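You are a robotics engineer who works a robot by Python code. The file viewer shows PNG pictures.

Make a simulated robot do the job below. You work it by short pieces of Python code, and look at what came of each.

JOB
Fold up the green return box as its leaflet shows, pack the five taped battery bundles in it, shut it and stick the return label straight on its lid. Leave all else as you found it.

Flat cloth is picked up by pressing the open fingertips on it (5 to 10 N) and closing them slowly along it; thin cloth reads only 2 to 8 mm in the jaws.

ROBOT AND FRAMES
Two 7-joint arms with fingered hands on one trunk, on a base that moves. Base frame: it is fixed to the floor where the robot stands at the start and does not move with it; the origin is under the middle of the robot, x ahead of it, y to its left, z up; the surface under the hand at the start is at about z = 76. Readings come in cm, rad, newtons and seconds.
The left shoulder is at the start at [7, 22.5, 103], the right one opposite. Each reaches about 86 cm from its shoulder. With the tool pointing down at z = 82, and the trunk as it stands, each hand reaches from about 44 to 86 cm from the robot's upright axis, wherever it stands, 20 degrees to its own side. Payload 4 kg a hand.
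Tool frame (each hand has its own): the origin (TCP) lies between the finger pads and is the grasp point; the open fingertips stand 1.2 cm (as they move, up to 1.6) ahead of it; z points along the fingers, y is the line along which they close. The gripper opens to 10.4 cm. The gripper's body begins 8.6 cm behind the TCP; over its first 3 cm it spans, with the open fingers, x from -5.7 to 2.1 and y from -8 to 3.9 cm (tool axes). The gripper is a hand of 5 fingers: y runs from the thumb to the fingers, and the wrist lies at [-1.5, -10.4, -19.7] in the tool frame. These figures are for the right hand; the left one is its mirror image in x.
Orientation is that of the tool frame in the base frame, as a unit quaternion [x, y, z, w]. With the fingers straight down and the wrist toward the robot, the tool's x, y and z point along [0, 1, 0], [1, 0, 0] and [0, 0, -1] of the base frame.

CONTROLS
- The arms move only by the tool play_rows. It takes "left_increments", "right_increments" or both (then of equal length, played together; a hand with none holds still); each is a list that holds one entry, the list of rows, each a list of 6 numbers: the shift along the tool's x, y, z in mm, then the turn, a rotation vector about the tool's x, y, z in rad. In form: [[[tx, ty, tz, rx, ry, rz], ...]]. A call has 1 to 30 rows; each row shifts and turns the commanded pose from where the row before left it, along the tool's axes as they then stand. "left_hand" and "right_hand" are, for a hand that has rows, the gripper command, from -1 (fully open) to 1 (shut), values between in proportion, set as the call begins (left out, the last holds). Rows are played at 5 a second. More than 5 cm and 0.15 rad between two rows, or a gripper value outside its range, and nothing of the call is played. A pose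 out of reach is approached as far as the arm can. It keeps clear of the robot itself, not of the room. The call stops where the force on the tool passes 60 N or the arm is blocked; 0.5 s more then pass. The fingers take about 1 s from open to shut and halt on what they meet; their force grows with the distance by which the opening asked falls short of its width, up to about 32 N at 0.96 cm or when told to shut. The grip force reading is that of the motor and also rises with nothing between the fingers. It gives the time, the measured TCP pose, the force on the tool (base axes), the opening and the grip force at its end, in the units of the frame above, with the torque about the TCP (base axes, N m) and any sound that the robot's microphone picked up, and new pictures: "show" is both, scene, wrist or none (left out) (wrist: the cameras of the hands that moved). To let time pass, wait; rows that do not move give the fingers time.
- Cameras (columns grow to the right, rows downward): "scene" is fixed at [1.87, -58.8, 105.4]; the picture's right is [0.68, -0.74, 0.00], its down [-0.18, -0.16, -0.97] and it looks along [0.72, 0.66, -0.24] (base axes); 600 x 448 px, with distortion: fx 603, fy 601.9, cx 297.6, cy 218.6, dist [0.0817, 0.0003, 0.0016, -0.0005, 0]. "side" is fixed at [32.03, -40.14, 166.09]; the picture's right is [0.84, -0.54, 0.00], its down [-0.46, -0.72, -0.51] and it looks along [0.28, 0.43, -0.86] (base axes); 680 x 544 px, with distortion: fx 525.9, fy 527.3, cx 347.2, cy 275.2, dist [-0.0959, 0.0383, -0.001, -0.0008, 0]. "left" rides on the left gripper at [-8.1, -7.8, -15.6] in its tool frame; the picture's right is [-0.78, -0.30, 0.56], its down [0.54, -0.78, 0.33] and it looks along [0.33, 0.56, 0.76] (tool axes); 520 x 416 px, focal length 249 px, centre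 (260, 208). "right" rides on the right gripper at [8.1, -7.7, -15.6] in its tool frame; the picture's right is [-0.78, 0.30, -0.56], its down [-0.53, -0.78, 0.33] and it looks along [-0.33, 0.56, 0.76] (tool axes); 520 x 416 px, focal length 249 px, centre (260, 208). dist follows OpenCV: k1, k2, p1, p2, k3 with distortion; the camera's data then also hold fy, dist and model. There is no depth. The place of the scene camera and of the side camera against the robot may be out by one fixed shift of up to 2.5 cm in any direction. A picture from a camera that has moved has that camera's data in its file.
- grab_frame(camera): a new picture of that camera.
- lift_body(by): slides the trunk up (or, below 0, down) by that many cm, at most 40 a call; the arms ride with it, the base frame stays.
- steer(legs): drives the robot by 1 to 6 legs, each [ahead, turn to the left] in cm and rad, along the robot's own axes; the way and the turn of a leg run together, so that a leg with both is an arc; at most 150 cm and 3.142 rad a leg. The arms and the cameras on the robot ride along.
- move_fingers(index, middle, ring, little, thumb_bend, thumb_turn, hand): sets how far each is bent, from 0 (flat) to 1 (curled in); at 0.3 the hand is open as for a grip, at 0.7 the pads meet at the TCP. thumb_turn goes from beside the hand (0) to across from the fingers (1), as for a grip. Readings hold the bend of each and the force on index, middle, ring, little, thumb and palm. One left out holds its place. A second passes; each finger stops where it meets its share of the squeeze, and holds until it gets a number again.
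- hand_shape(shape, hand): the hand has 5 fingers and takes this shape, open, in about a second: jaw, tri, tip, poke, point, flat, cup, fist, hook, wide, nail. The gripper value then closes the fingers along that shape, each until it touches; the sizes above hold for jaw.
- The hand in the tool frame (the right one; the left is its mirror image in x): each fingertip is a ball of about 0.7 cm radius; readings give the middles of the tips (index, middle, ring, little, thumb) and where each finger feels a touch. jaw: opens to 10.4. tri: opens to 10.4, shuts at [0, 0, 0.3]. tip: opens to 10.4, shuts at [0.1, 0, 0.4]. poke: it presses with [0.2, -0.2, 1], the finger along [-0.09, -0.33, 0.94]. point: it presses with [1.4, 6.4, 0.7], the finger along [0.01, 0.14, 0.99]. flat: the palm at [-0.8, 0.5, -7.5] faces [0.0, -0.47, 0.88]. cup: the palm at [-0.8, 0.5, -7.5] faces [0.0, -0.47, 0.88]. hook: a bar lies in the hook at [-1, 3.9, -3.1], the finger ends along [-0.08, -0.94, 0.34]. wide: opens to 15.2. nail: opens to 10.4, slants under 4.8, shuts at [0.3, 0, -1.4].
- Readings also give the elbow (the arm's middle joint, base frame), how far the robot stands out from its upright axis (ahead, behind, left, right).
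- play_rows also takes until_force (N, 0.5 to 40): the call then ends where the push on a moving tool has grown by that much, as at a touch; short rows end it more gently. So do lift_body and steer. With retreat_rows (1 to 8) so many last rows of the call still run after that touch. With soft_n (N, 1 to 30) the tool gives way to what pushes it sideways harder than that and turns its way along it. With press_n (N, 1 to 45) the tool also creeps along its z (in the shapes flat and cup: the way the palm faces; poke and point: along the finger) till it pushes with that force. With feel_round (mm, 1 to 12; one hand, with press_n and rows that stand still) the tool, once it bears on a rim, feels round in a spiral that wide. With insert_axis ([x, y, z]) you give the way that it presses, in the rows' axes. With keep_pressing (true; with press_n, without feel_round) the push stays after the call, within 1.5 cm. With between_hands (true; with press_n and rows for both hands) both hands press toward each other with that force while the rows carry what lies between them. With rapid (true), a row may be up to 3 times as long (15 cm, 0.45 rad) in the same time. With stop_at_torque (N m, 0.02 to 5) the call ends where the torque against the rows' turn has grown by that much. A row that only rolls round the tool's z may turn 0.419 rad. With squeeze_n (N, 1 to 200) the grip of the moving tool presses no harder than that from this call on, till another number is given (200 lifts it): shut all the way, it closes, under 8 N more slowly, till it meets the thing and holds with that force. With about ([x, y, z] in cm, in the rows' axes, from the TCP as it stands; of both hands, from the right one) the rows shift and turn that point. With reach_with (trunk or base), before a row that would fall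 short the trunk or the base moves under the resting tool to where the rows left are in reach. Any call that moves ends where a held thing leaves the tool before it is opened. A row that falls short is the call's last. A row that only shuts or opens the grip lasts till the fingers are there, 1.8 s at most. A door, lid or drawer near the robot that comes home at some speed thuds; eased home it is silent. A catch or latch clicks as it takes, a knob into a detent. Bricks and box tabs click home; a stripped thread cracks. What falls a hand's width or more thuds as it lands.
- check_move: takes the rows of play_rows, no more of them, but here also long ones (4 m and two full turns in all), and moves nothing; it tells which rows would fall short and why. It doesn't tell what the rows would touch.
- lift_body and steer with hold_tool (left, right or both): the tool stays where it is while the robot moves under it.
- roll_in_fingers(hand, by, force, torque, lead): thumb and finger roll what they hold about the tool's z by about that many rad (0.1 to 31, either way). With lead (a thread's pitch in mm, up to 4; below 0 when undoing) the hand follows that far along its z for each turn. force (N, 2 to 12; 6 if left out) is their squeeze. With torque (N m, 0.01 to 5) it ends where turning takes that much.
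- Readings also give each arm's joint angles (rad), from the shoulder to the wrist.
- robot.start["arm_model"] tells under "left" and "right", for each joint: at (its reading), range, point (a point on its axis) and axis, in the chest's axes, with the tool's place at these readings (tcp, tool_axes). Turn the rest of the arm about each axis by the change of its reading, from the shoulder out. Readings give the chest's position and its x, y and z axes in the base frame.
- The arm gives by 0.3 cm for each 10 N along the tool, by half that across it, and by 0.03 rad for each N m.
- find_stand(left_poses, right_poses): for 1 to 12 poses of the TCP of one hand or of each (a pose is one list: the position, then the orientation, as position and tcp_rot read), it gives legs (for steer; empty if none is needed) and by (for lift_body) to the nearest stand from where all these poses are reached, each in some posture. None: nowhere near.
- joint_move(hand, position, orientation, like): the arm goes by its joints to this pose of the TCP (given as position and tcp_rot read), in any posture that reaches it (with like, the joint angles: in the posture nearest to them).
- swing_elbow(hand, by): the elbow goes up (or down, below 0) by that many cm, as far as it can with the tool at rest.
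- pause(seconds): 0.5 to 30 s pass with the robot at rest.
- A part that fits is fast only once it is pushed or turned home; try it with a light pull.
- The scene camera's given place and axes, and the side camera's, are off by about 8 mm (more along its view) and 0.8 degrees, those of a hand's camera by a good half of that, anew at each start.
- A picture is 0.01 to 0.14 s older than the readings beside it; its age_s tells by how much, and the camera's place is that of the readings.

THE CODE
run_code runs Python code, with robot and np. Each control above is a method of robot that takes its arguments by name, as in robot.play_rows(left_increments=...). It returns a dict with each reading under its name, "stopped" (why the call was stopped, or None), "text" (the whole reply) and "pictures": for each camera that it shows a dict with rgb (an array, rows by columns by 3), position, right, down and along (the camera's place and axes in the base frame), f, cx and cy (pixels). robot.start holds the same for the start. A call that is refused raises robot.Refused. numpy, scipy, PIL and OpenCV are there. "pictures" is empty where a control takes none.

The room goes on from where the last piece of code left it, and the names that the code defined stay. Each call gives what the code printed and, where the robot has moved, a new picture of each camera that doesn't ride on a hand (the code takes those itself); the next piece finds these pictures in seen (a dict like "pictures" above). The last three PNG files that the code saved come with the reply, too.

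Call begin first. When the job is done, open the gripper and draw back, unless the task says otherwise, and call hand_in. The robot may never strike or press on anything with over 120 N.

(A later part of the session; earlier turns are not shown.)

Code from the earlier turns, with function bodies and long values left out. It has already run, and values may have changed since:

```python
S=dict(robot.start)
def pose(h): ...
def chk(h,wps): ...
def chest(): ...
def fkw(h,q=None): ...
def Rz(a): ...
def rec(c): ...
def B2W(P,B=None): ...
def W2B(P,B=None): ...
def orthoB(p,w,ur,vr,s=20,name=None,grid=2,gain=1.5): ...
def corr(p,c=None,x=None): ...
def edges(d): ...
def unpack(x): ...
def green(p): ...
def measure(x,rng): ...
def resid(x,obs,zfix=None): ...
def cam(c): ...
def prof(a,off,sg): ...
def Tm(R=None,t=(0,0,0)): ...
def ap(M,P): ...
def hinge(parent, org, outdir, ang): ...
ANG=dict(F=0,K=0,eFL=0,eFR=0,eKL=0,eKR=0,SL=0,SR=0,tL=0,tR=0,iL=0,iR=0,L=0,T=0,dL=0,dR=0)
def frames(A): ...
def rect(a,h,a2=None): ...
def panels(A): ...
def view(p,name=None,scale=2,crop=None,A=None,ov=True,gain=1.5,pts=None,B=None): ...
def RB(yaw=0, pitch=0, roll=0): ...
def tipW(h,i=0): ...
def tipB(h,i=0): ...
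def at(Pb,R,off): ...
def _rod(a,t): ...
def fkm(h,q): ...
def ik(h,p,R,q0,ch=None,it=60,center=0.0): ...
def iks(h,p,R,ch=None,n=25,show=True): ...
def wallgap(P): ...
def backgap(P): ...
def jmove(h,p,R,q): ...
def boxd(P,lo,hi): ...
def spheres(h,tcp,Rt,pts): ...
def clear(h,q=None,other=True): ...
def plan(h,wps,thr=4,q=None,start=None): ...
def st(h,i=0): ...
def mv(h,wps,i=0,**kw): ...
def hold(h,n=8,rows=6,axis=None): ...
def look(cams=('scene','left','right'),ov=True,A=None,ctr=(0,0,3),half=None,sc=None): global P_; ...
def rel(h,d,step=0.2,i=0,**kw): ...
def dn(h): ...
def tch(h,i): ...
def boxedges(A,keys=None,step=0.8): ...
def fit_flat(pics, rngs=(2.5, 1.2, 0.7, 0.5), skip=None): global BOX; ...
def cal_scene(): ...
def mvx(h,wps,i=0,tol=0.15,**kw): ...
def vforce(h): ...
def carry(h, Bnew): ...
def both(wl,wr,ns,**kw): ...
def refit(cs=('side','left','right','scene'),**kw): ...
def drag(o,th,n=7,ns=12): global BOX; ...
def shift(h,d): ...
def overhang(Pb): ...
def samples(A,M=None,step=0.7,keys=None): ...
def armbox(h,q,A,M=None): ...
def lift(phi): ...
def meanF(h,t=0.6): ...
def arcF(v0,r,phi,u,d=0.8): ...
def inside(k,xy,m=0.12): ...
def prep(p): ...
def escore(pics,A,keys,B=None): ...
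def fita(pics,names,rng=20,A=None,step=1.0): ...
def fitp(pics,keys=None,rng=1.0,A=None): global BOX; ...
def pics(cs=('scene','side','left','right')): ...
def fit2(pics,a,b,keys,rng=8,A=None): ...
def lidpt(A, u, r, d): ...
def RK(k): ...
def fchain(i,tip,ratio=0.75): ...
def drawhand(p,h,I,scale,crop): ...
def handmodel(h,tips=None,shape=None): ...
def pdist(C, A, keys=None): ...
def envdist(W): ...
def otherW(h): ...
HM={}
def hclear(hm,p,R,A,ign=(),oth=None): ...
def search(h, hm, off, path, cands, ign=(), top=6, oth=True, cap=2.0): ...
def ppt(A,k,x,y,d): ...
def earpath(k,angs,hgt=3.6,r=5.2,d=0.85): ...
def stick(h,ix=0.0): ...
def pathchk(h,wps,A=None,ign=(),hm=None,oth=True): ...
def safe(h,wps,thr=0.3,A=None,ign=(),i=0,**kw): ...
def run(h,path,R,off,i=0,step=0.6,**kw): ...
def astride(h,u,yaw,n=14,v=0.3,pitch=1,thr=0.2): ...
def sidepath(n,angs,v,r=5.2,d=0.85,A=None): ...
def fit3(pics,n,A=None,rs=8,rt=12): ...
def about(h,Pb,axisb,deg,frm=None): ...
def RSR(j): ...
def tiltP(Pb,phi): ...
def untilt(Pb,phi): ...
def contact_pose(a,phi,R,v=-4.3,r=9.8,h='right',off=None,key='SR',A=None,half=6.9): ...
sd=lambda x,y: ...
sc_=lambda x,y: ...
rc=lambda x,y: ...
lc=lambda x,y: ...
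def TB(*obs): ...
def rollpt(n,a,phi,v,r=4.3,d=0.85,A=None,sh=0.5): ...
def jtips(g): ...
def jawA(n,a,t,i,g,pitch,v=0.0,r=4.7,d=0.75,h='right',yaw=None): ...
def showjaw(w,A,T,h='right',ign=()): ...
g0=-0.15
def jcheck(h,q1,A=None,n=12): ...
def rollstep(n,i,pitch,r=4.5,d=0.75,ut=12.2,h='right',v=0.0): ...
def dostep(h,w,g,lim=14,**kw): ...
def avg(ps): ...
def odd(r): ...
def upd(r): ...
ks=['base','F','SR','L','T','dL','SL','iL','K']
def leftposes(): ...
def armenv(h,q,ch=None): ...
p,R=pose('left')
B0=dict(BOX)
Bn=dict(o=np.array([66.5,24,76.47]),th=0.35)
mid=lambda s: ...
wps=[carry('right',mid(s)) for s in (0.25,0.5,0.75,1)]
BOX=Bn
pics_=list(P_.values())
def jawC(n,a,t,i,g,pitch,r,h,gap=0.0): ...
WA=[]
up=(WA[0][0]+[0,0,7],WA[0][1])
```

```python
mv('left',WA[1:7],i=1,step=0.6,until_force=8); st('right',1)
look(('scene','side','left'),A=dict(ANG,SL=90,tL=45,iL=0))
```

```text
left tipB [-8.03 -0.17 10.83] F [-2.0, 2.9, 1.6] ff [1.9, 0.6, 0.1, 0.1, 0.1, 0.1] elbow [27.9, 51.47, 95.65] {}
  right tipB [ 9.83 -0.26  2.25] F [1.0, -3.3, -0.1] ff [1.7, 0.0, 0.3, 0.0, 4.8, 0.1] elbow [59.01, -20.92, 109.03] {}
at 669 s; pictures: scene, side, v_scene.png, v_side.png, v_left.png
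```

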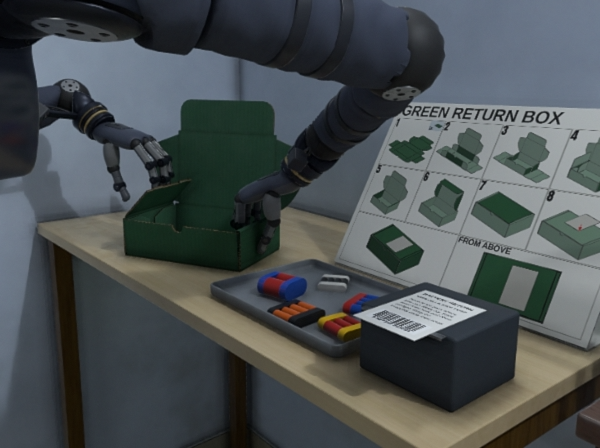

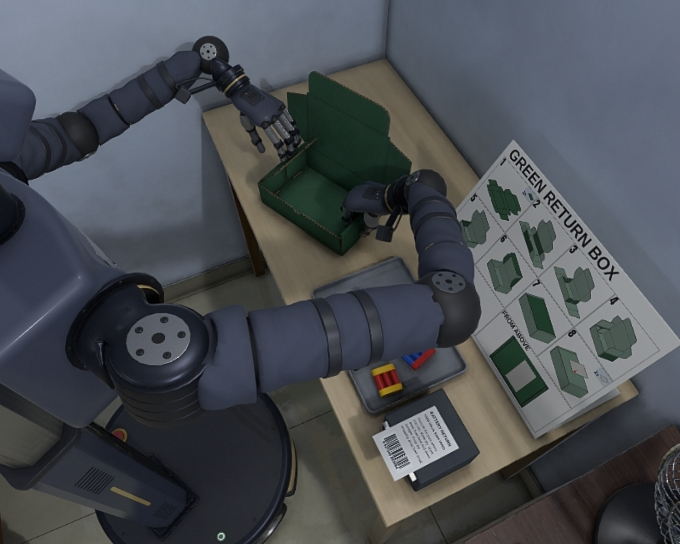

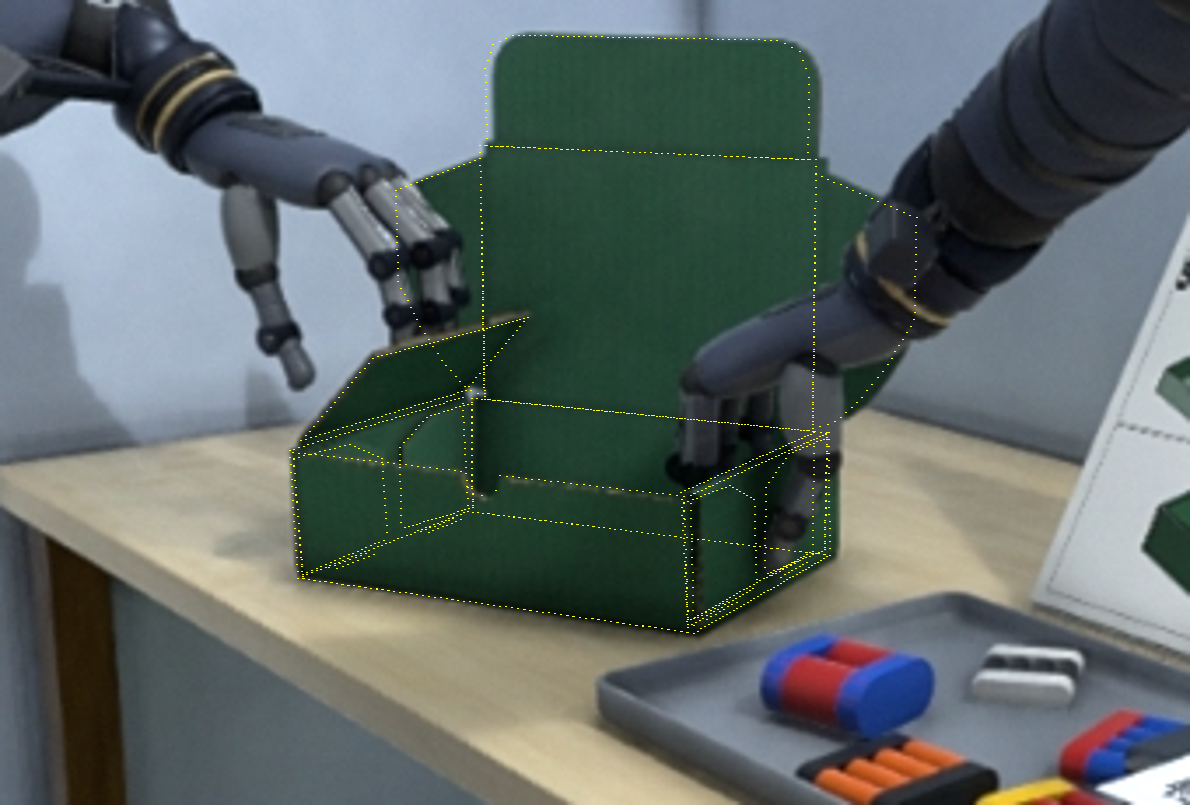

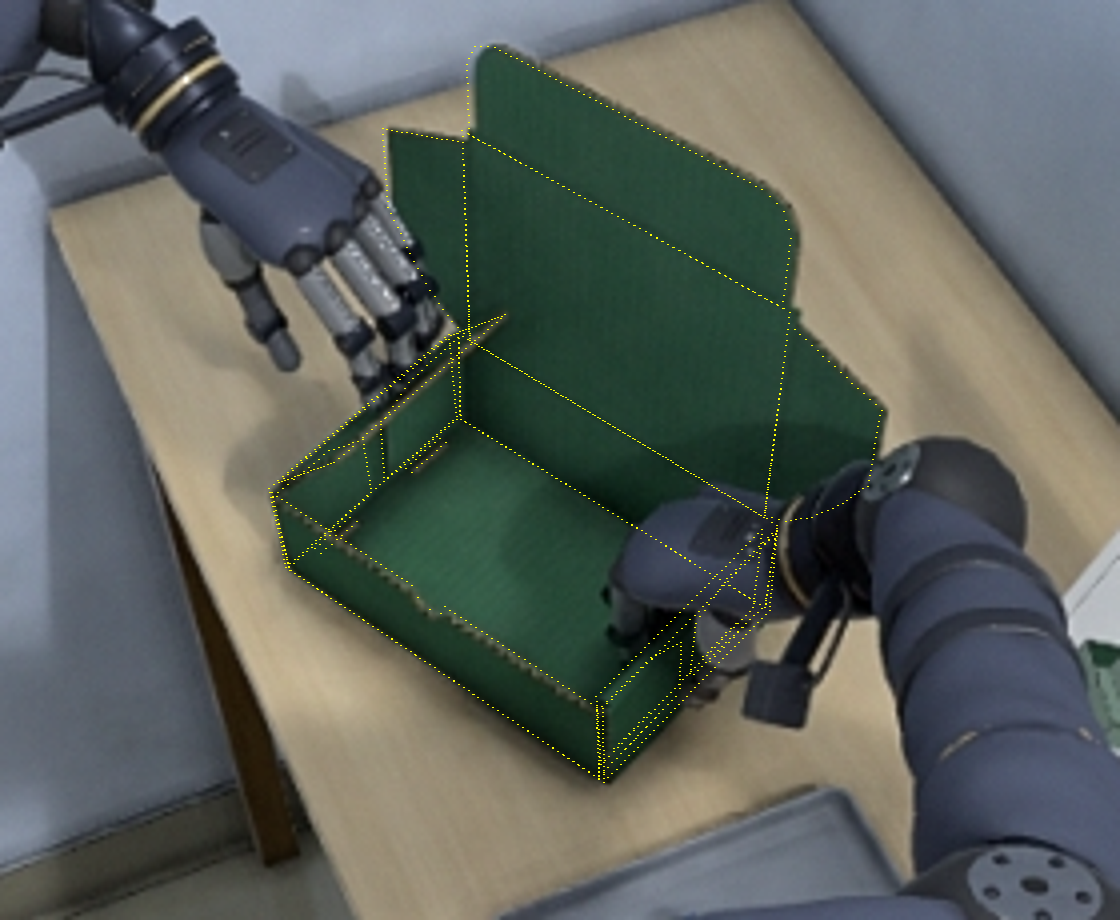

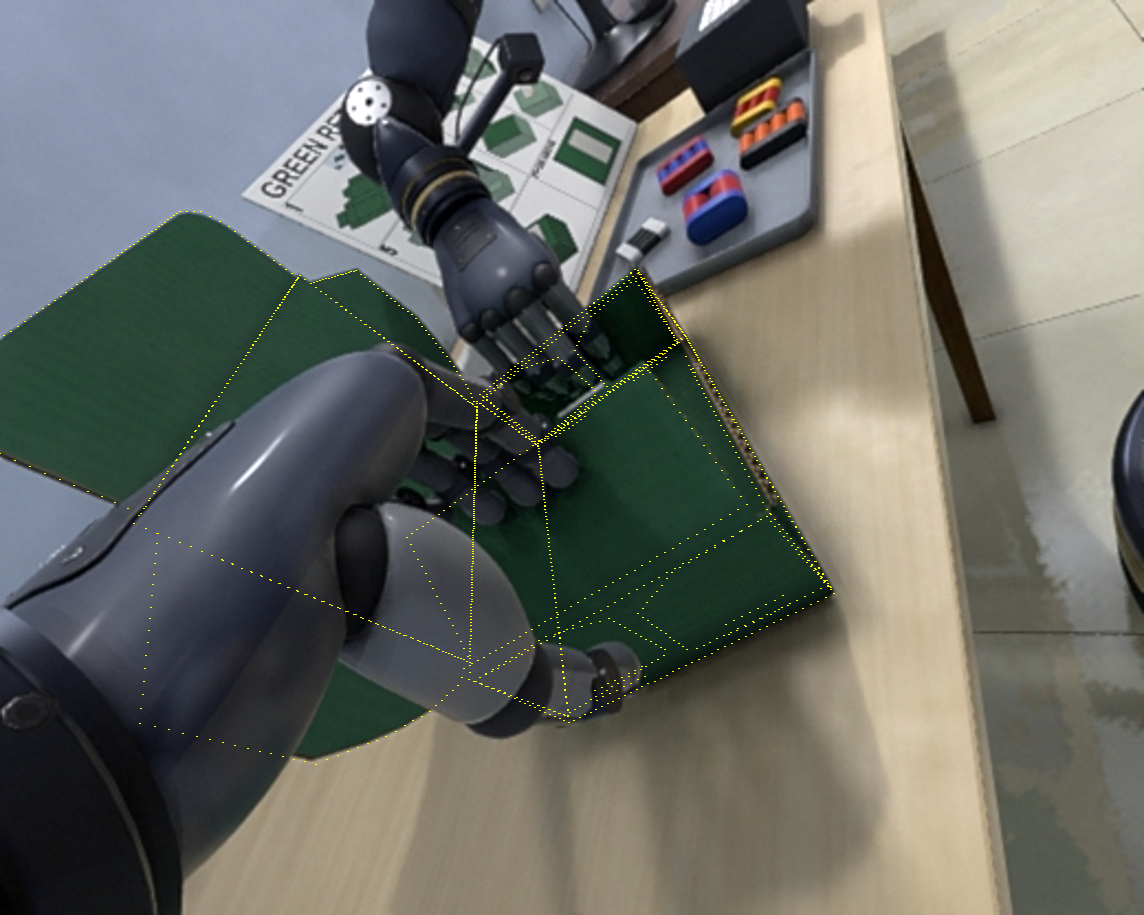

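```python
mv('left',WA[7:],i=1,step=0.5,until_force=8)
RS=[]
for i,pt in ((3,20),(15,16),(28,12),(40,9),(52,7),(63,5),(73,4),(82,3),(90,2)):
    w,A,T,g=rollstep('L',i,pt,h='left',ut=12.15,r=4.6); RS.append((w,A,g))
for w,A,g in RS[:6]:
    if not dostep('left',w,g): break
st('right',1); look(('scene','side','right'),A=A,ov=False)
```

```text
left tipB [-5.96  0.    7.32] F [-0.2, 0.7, 1.3] ff [0.0, 1.9, 0.0, 0.0, 0.1, 0.1] elbow [27.95, 50.04, 93.52] {}
  left tipB [-6.09  0.09  6.7 ] F [-0.9, 0.8, 1.3] ff [0.0, 1.4, 0.0, 0.0, 0.0, 0.0] elbow [27.64, 49.56, 93.58] {}
    thumb [-12.4   -1.01   4.59] w 5.09 {}
  left tipB [-5.97 -0.04  5.99] F [0.5, -0.3, 2.0] ff [0.1, 1.6, 0.0, 0.0, 0.1, 0.1] elbow [28.13, 49.92, 93.86] {}
    thumb [-12.22  -1.25   4.33] w 5.04 {}
  left tipB [-6.36  0.07  5.04] F [-0.4, 0.2, 2.2] ff [0.3, 1.5, 0.1, 0.1, 0.5, 0.0] elbow [28.84, 49.46, 94.49] {}
    thumb [-11.95  -1.05   3.92] w 4.28 {}
  left tipB [-6.72  0.01  4.48] F [-0.4, -0.1, 2.7] ff [0.7, 1.3, 0.5, 0.0, 1.0, 0.0] elbow [28.82, 49.17, 94.75] {}
    thumb [-12.02  -1.12   3.52] w 4.05 {}
  left tipB [-7.37  0.22  3.31] F [-0.3, -0.5, 2.7] ff [1.6, 0.9, 0.7, 0.0, 2.4, 0.0] elbow [29.34, 49.46, 94.82] {}
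    thumb [-11.81  -0.94   2.92] w 3.01 {}
  ! stopped in row 2 (left hand): the held thing left the tool; the commanded pose is now the measured one ['stopped in row 2 (left hand): the held thing left the tool; the commanded pose is now the measured one']
  left tipB [-7.84  0.08  2.76] F [-0.2, -1.1, 1.4] ff [1.2, 1.1, 0.1, 0.1, 0.0, 0.0] elbow [29.27, 49.51, 94.72] {}
    thumb [-12.25  -1.01   2.5 ] w 2.85 {}
  right tipB [ 9.83 -0.26  2.31] F [-0.5, 0.3, 0.1] ff [2.4, 0.0, 1.0, 0.0, 2.8, 0.1] elbow [59.01, -20.92, 109.03] {}
at 678 s; pictures: scene, side, v_scene.png, v_side.png, v_right.png
```

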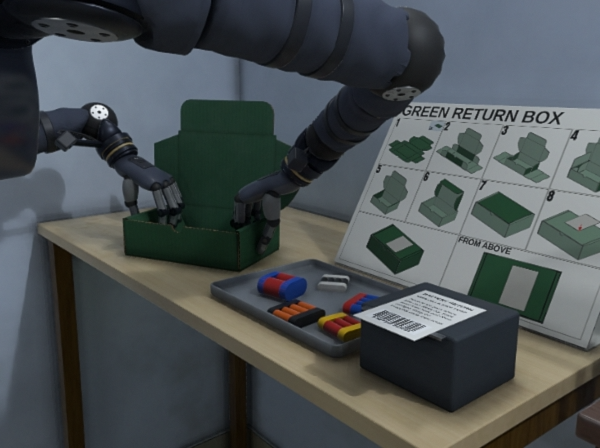

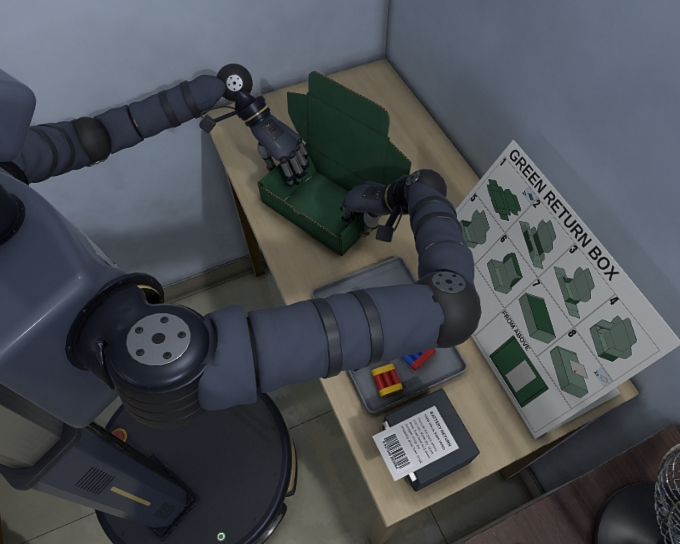

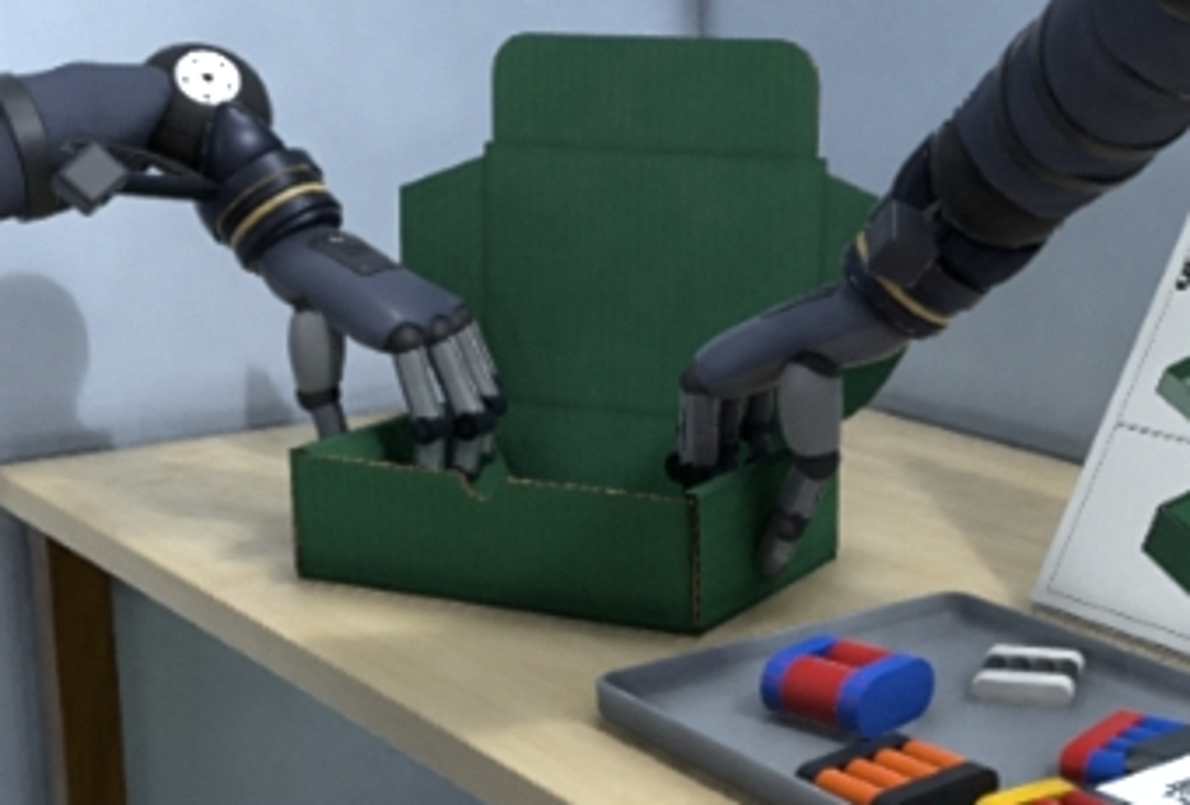

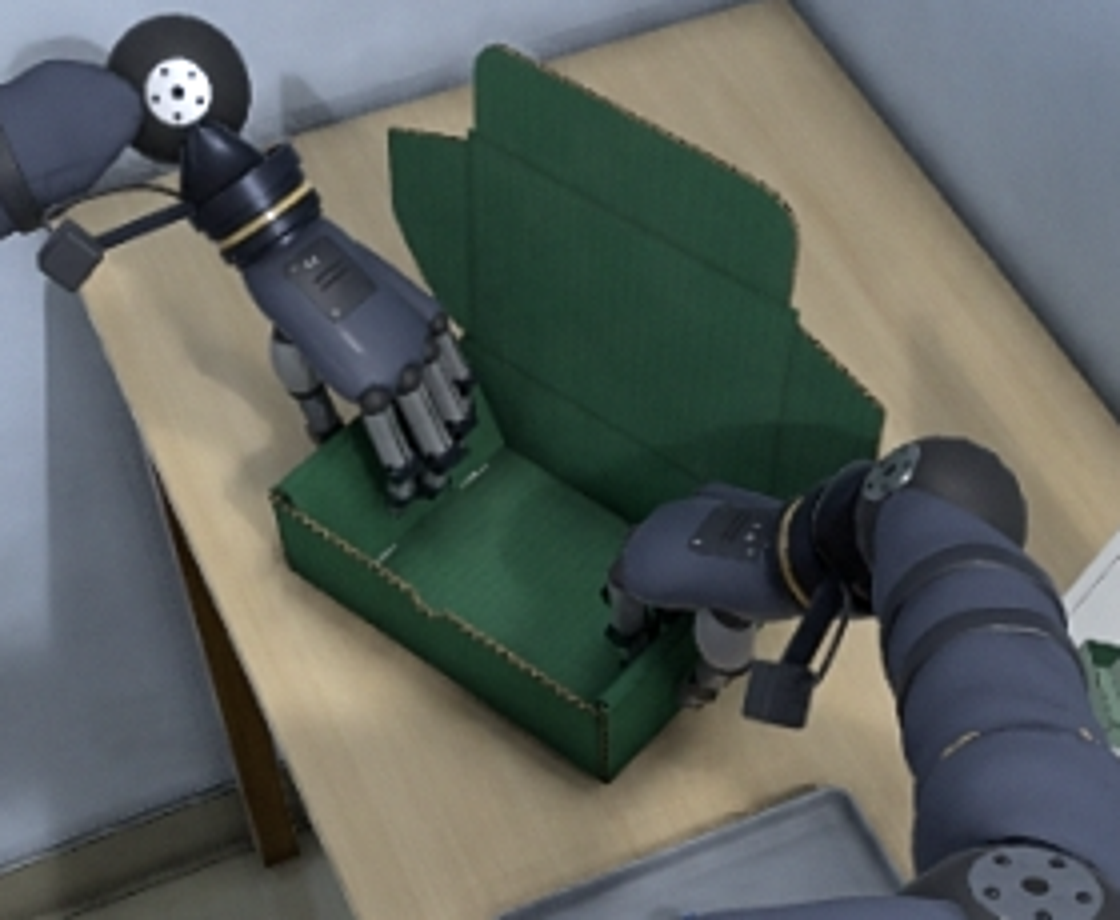

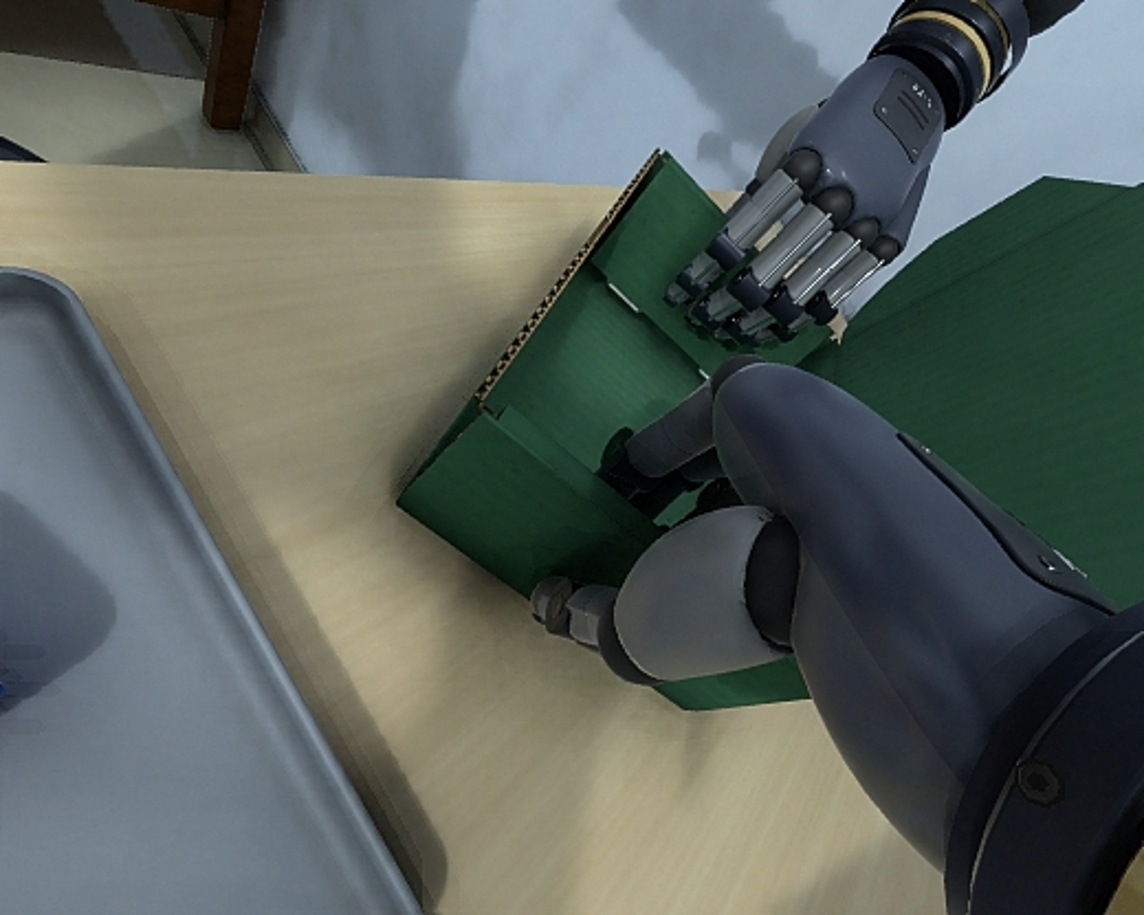

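```python
upd(robot.play_rows(right_increments=[[[0]*6]*2],right_hand=0.6))
for w,A,g in RS[6:]:
    ok=dostep('left',w,g)
    if max(S['left_finger forces'])>20: break
look(('scene','side','right'),A=A,ov=False)
```

```text
left tipB [-8.45 -0.01  2.53] F [-0.1, 0.7, 4.2] ff [7.7, 2.3, 2.6, 0.0, 12.7, 0.0] elbow [29.47, 49.41, 95.12] {}
    thumb [-11.92  -1.06   2.37] w 2.15 {}
  left tipB [-8.54 -0.01  2.42] F [2.2, -1.0, 7.8] ff [13.7, 5.8, 3.4, 0.0, 20.2, 0.0] elbow [29.44, 49.36, 95.26] {}
    thumb [-11.72  -1.14   2.36] w 1.92 {}
at 681 s; pictures: scene, side, v_scene.png, v_side.png, v_right.png
```

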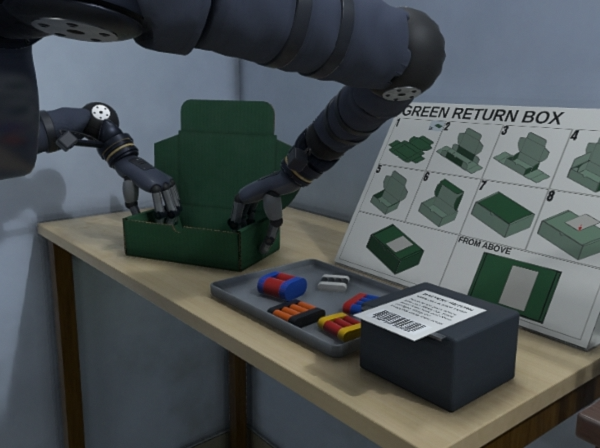

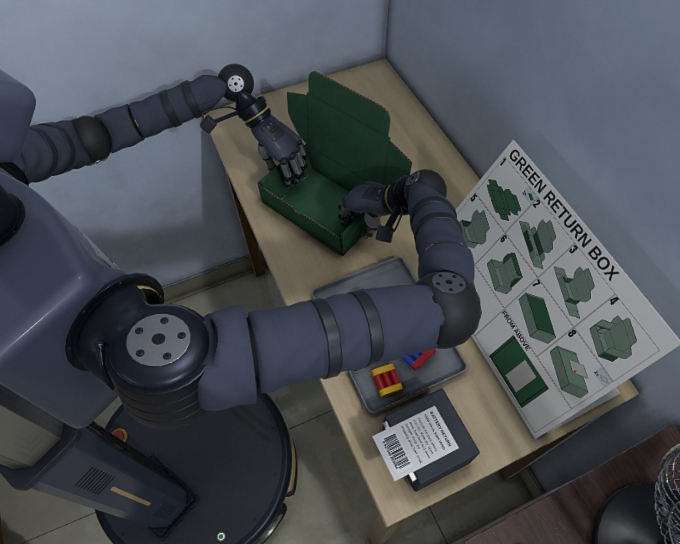

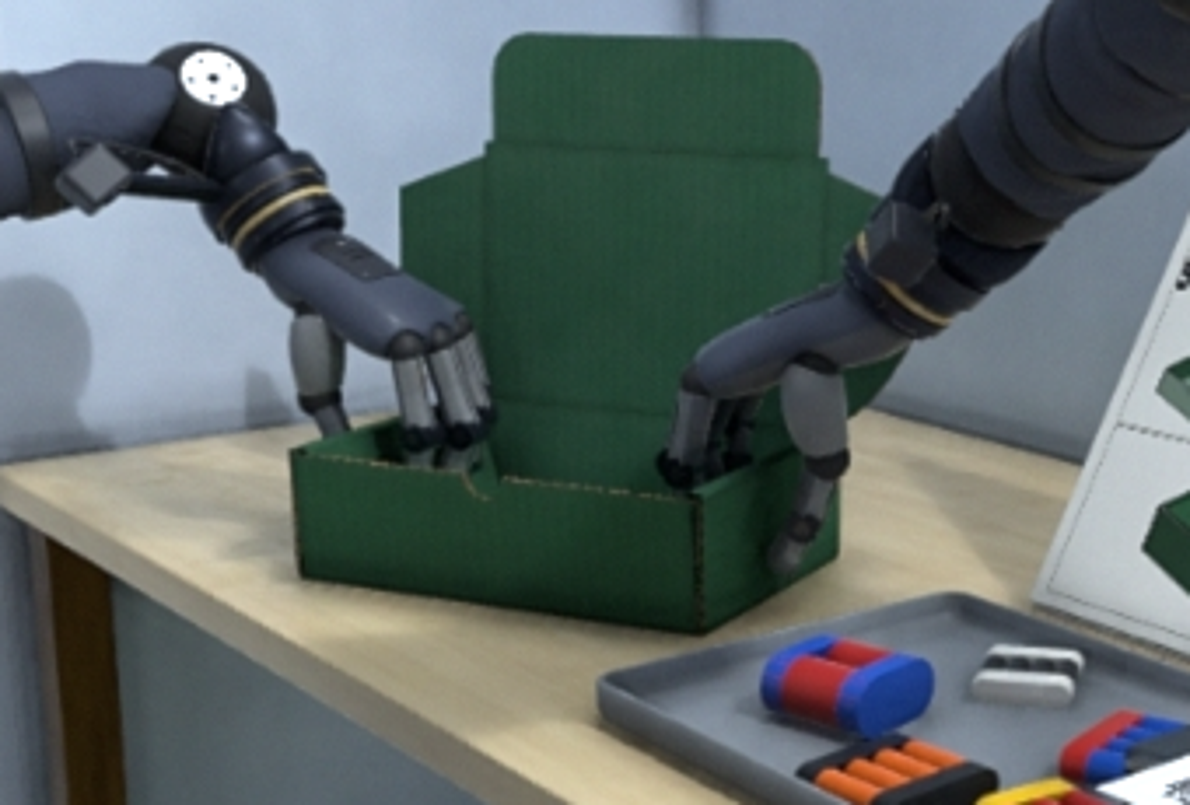

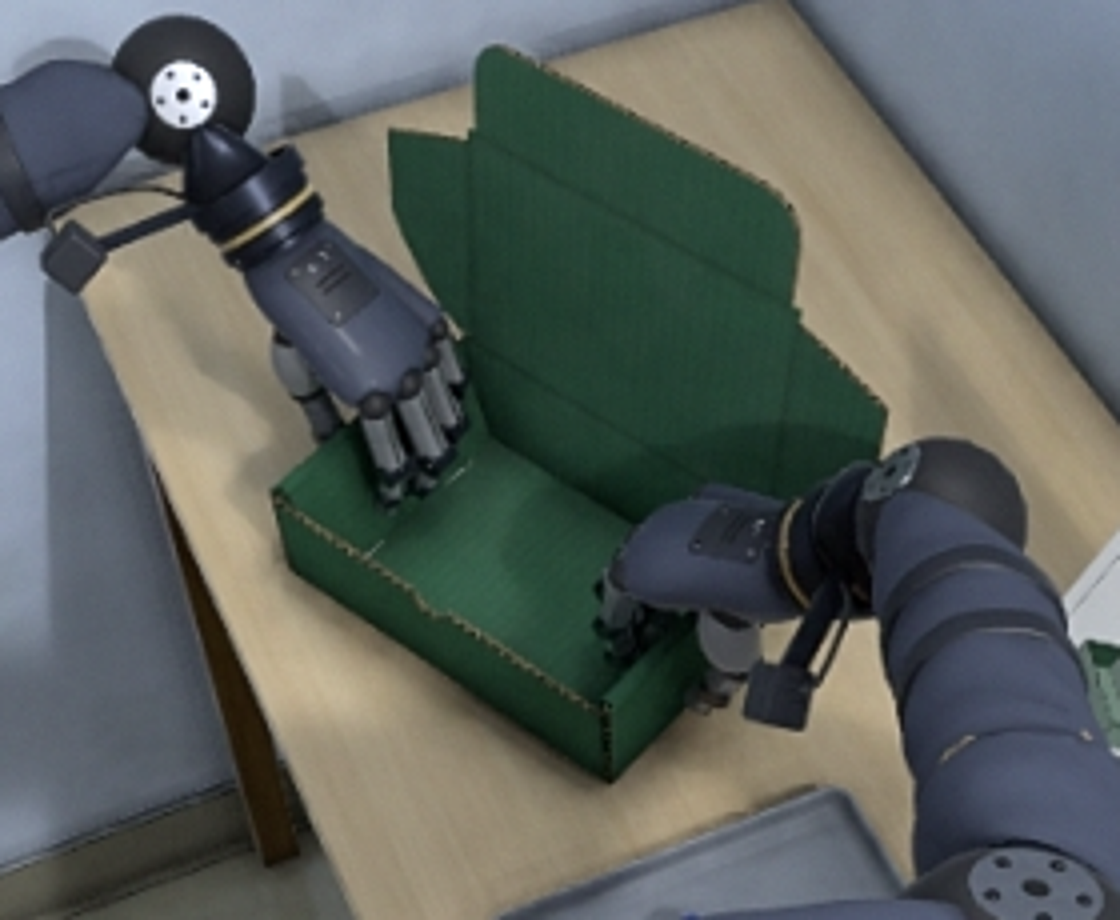

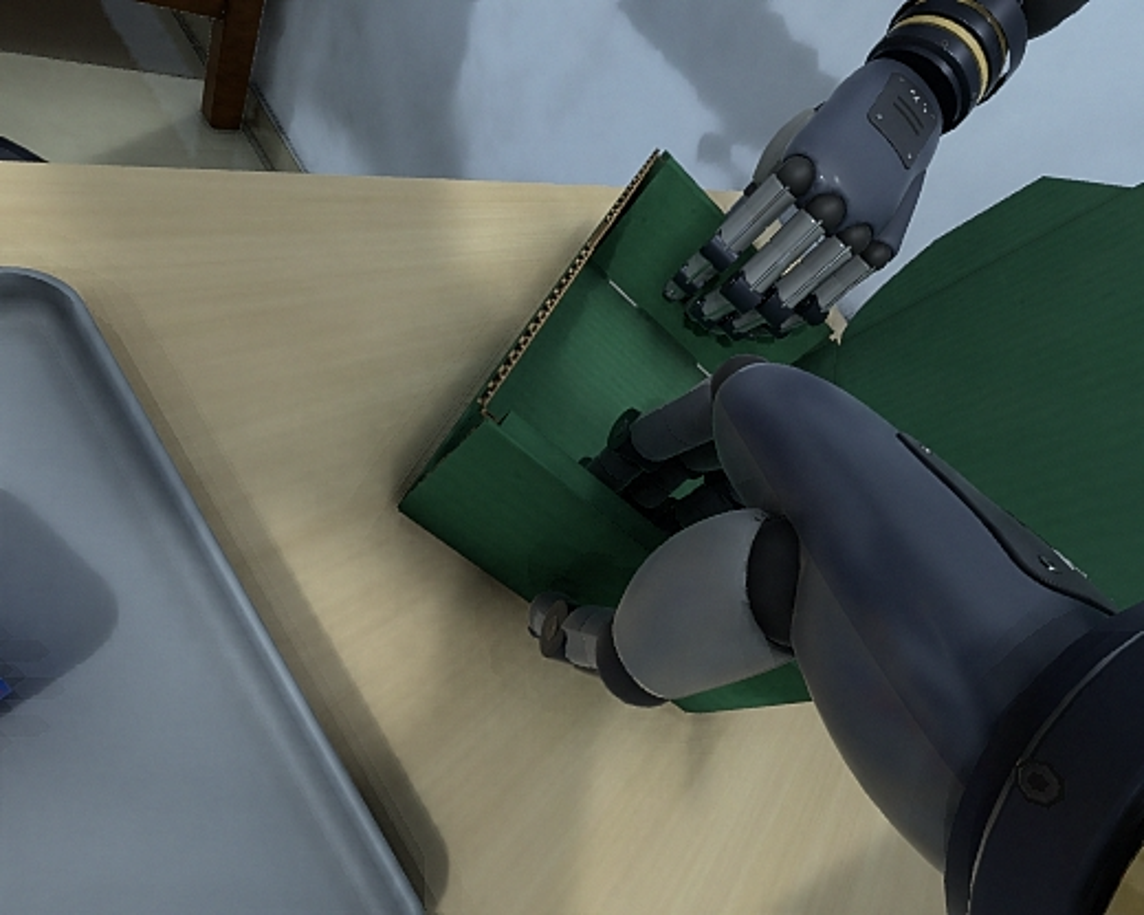

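```python
p,R=pose('left'); print(W2B(p))
mv('left',[(B2W((-10.6,-1.1,2.95)),RB(-90,6))],i=1,step=0.2); print(S['left_grip_width'])
for k in range(3):
    r=upd(robot.play_rows(left_increments=[[[0]*6]*4],left_hand=0.86,squeeze_n=32)); st('left',1); print(S['left_grip_width'],odd(r))
    if S['left_grip_width']<1.15: break
look(('side','right'),ov=False)
```

```text
[-10.28  -1.09   2.66]
  left tipB [-9.   -0.01  2.54] F [-0.7, -0.8, 3.3] ff [8.8, 3.1, 2.4, 0.0, 12.5, 0.0] elbow [28.8, 49.66, 94.69] {}
1.94
  left tipB [-9.41 -0.05  2.66] F [2.0, 2.1, 4.0] ff [15.6, 5.3, 2.4, 0.0, 23.4, 0.0] elbow [28.73, 49.87, 94.69] {}
1.43 []
  left tipB [-9.39 -0.08  2.55] F [0.6, 0.8, 3.0] ff [12.6, 4.5, 2.1, 0.0, 19.9, 0.1] elbow [28.73, 49.87, 94.69] {}
1.43 []
  left tipB [-9.4  -0.08  2.55] F [-0.3, 0.9, 3.2] ff [12.3, 4.4, 2.1, 0.1, 19.5, 0.0] elbow [28.73, 49.87, 94.69] {}
1.43 []
at 686 s; pictures: scene, side, v_side.png, v_right.png
```

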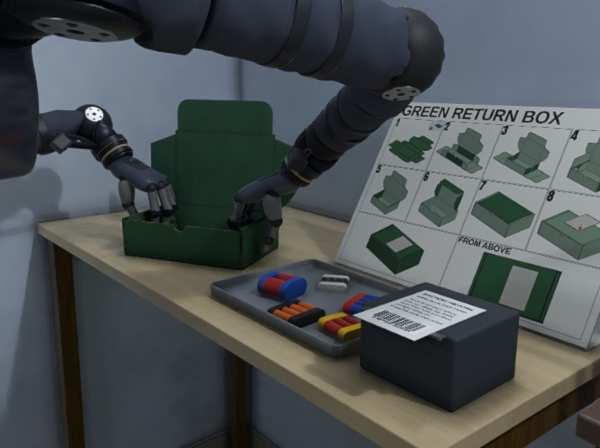

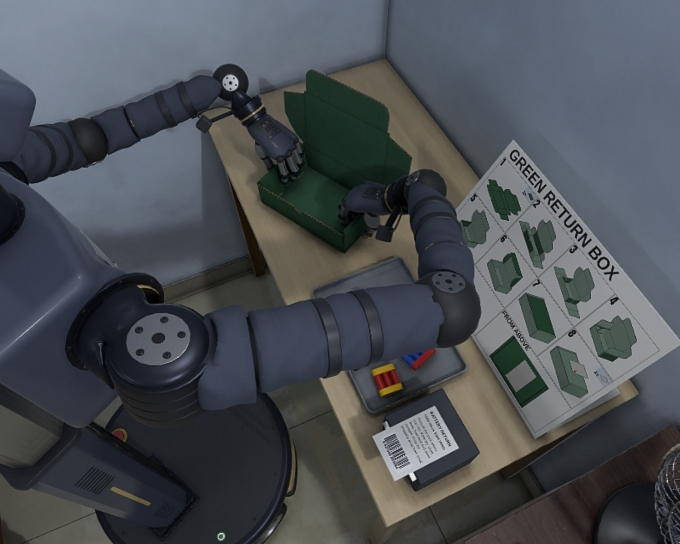

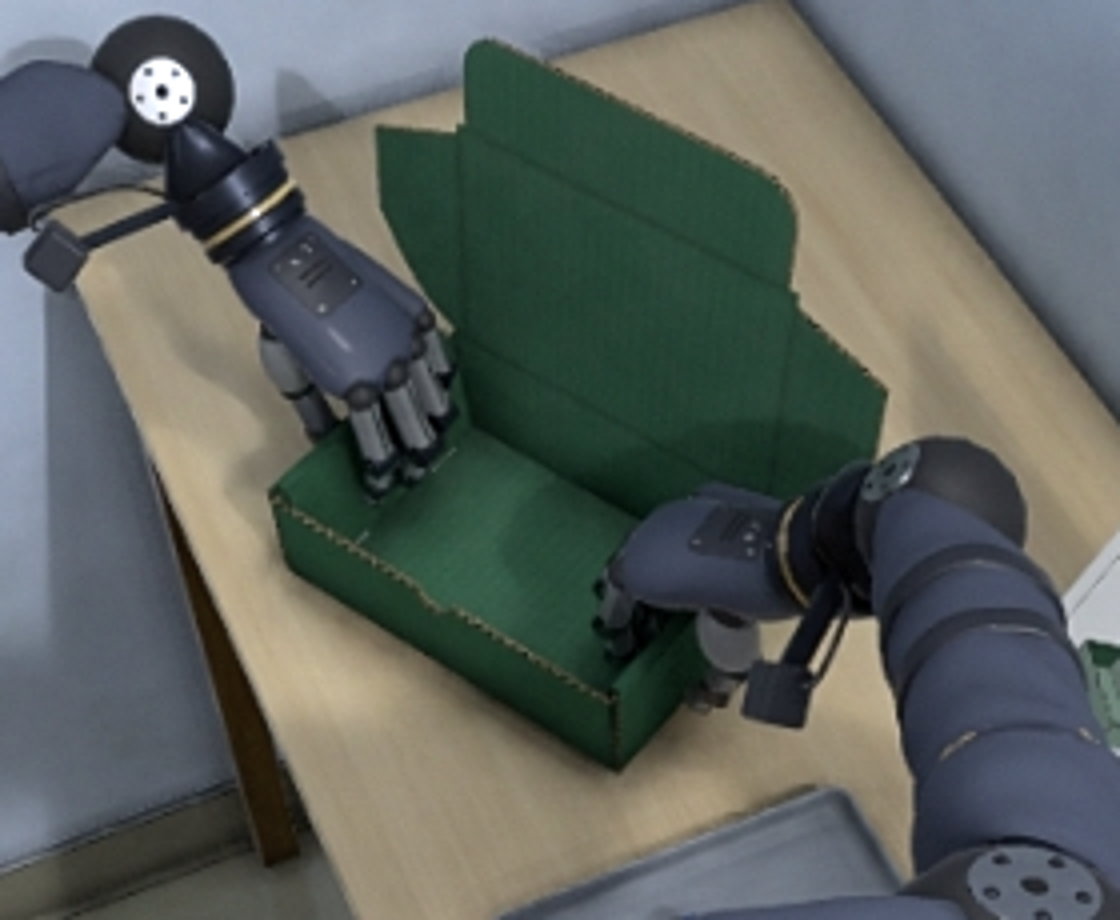

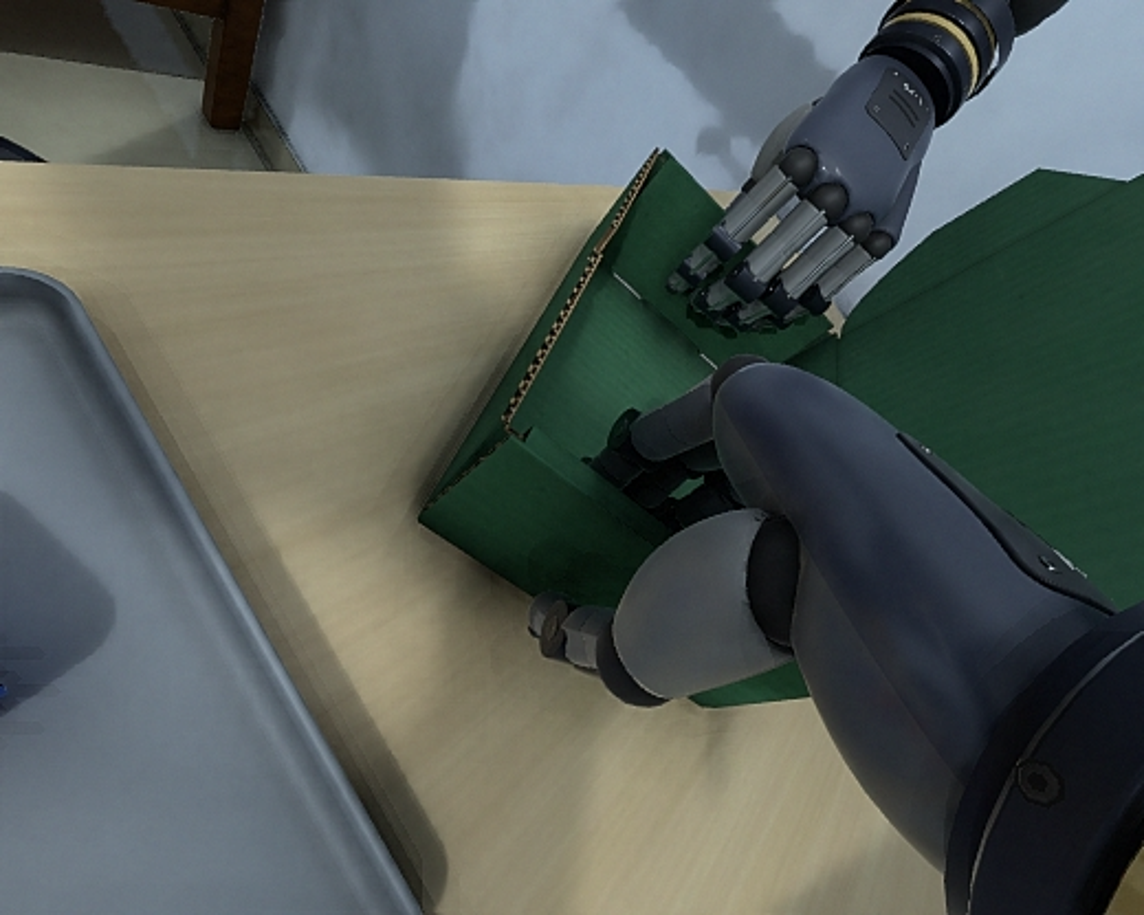

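```python
r=upd(robot.play_rows(left_increments=[[[0]*6]*5],left_hand=1.0)); st('left',1); print(S['left_grip_width'],odd(r))
r=upd(robot.pause(seconds=1)); st('left',1); print(S['left_grip_width'],odd(r))
if S['left_grip_width']<1.0:
    for g in (0.85,0.65,0.4):
        r=upd(robot.play_rows(left_increments=[[[0]*6]*3],left_hand=g)); st('left',1); print(S['left_grip_width'],odd(r))
look(('side','right'),ov=False)
```

```text
left tipB [-9.68 -0.23  2.49] F [0.7, 0.2, 1.2] ff [16.0, 7.3, 1.2, 1.0, 25.0, 0.0] elbow [28.62, 49.48, 94.77] {}
1.02 []
  left tipB [-9.8   0.05  2.5 ] F [0.1, 0.3, 1.0] ff [16.6, 6.1, 1.8, 0.9, 25.6, 0.0] elbow [28.48, 49.92, 94.66] {}
0.88 []
  SOUND ['heard: click, click']
  left tipB [-9.77 -0.16  2.46] F [-0.3, -0.3, 0.1] ff [3.4, 0.6, 0.0, 0.5, 4.3, 0.0] elbow [28.64, 49.88, 94.83] {}
0.89 ['heard: click, click']
  left tipB [-9.19 -0.17  2.36] F [0.1, -0.1, -0.7] ff [0.0, 0.0, 0.0, 0.0, 0.0, 0.1] elbow [28.64, 49.88, 94.83] {}
1.79 []
  left tipB [-8.55 -0.1   2.33] F [-0.7, -0.6, -0.4] ff [0.0, 0.0, 0.1, 0.1, 0.0, 0.0] elbow [28.64, 49.88, 94.83] {}
2.67 []
at 696 s; pictures: scene, side, v_side.png, v_right.png
```

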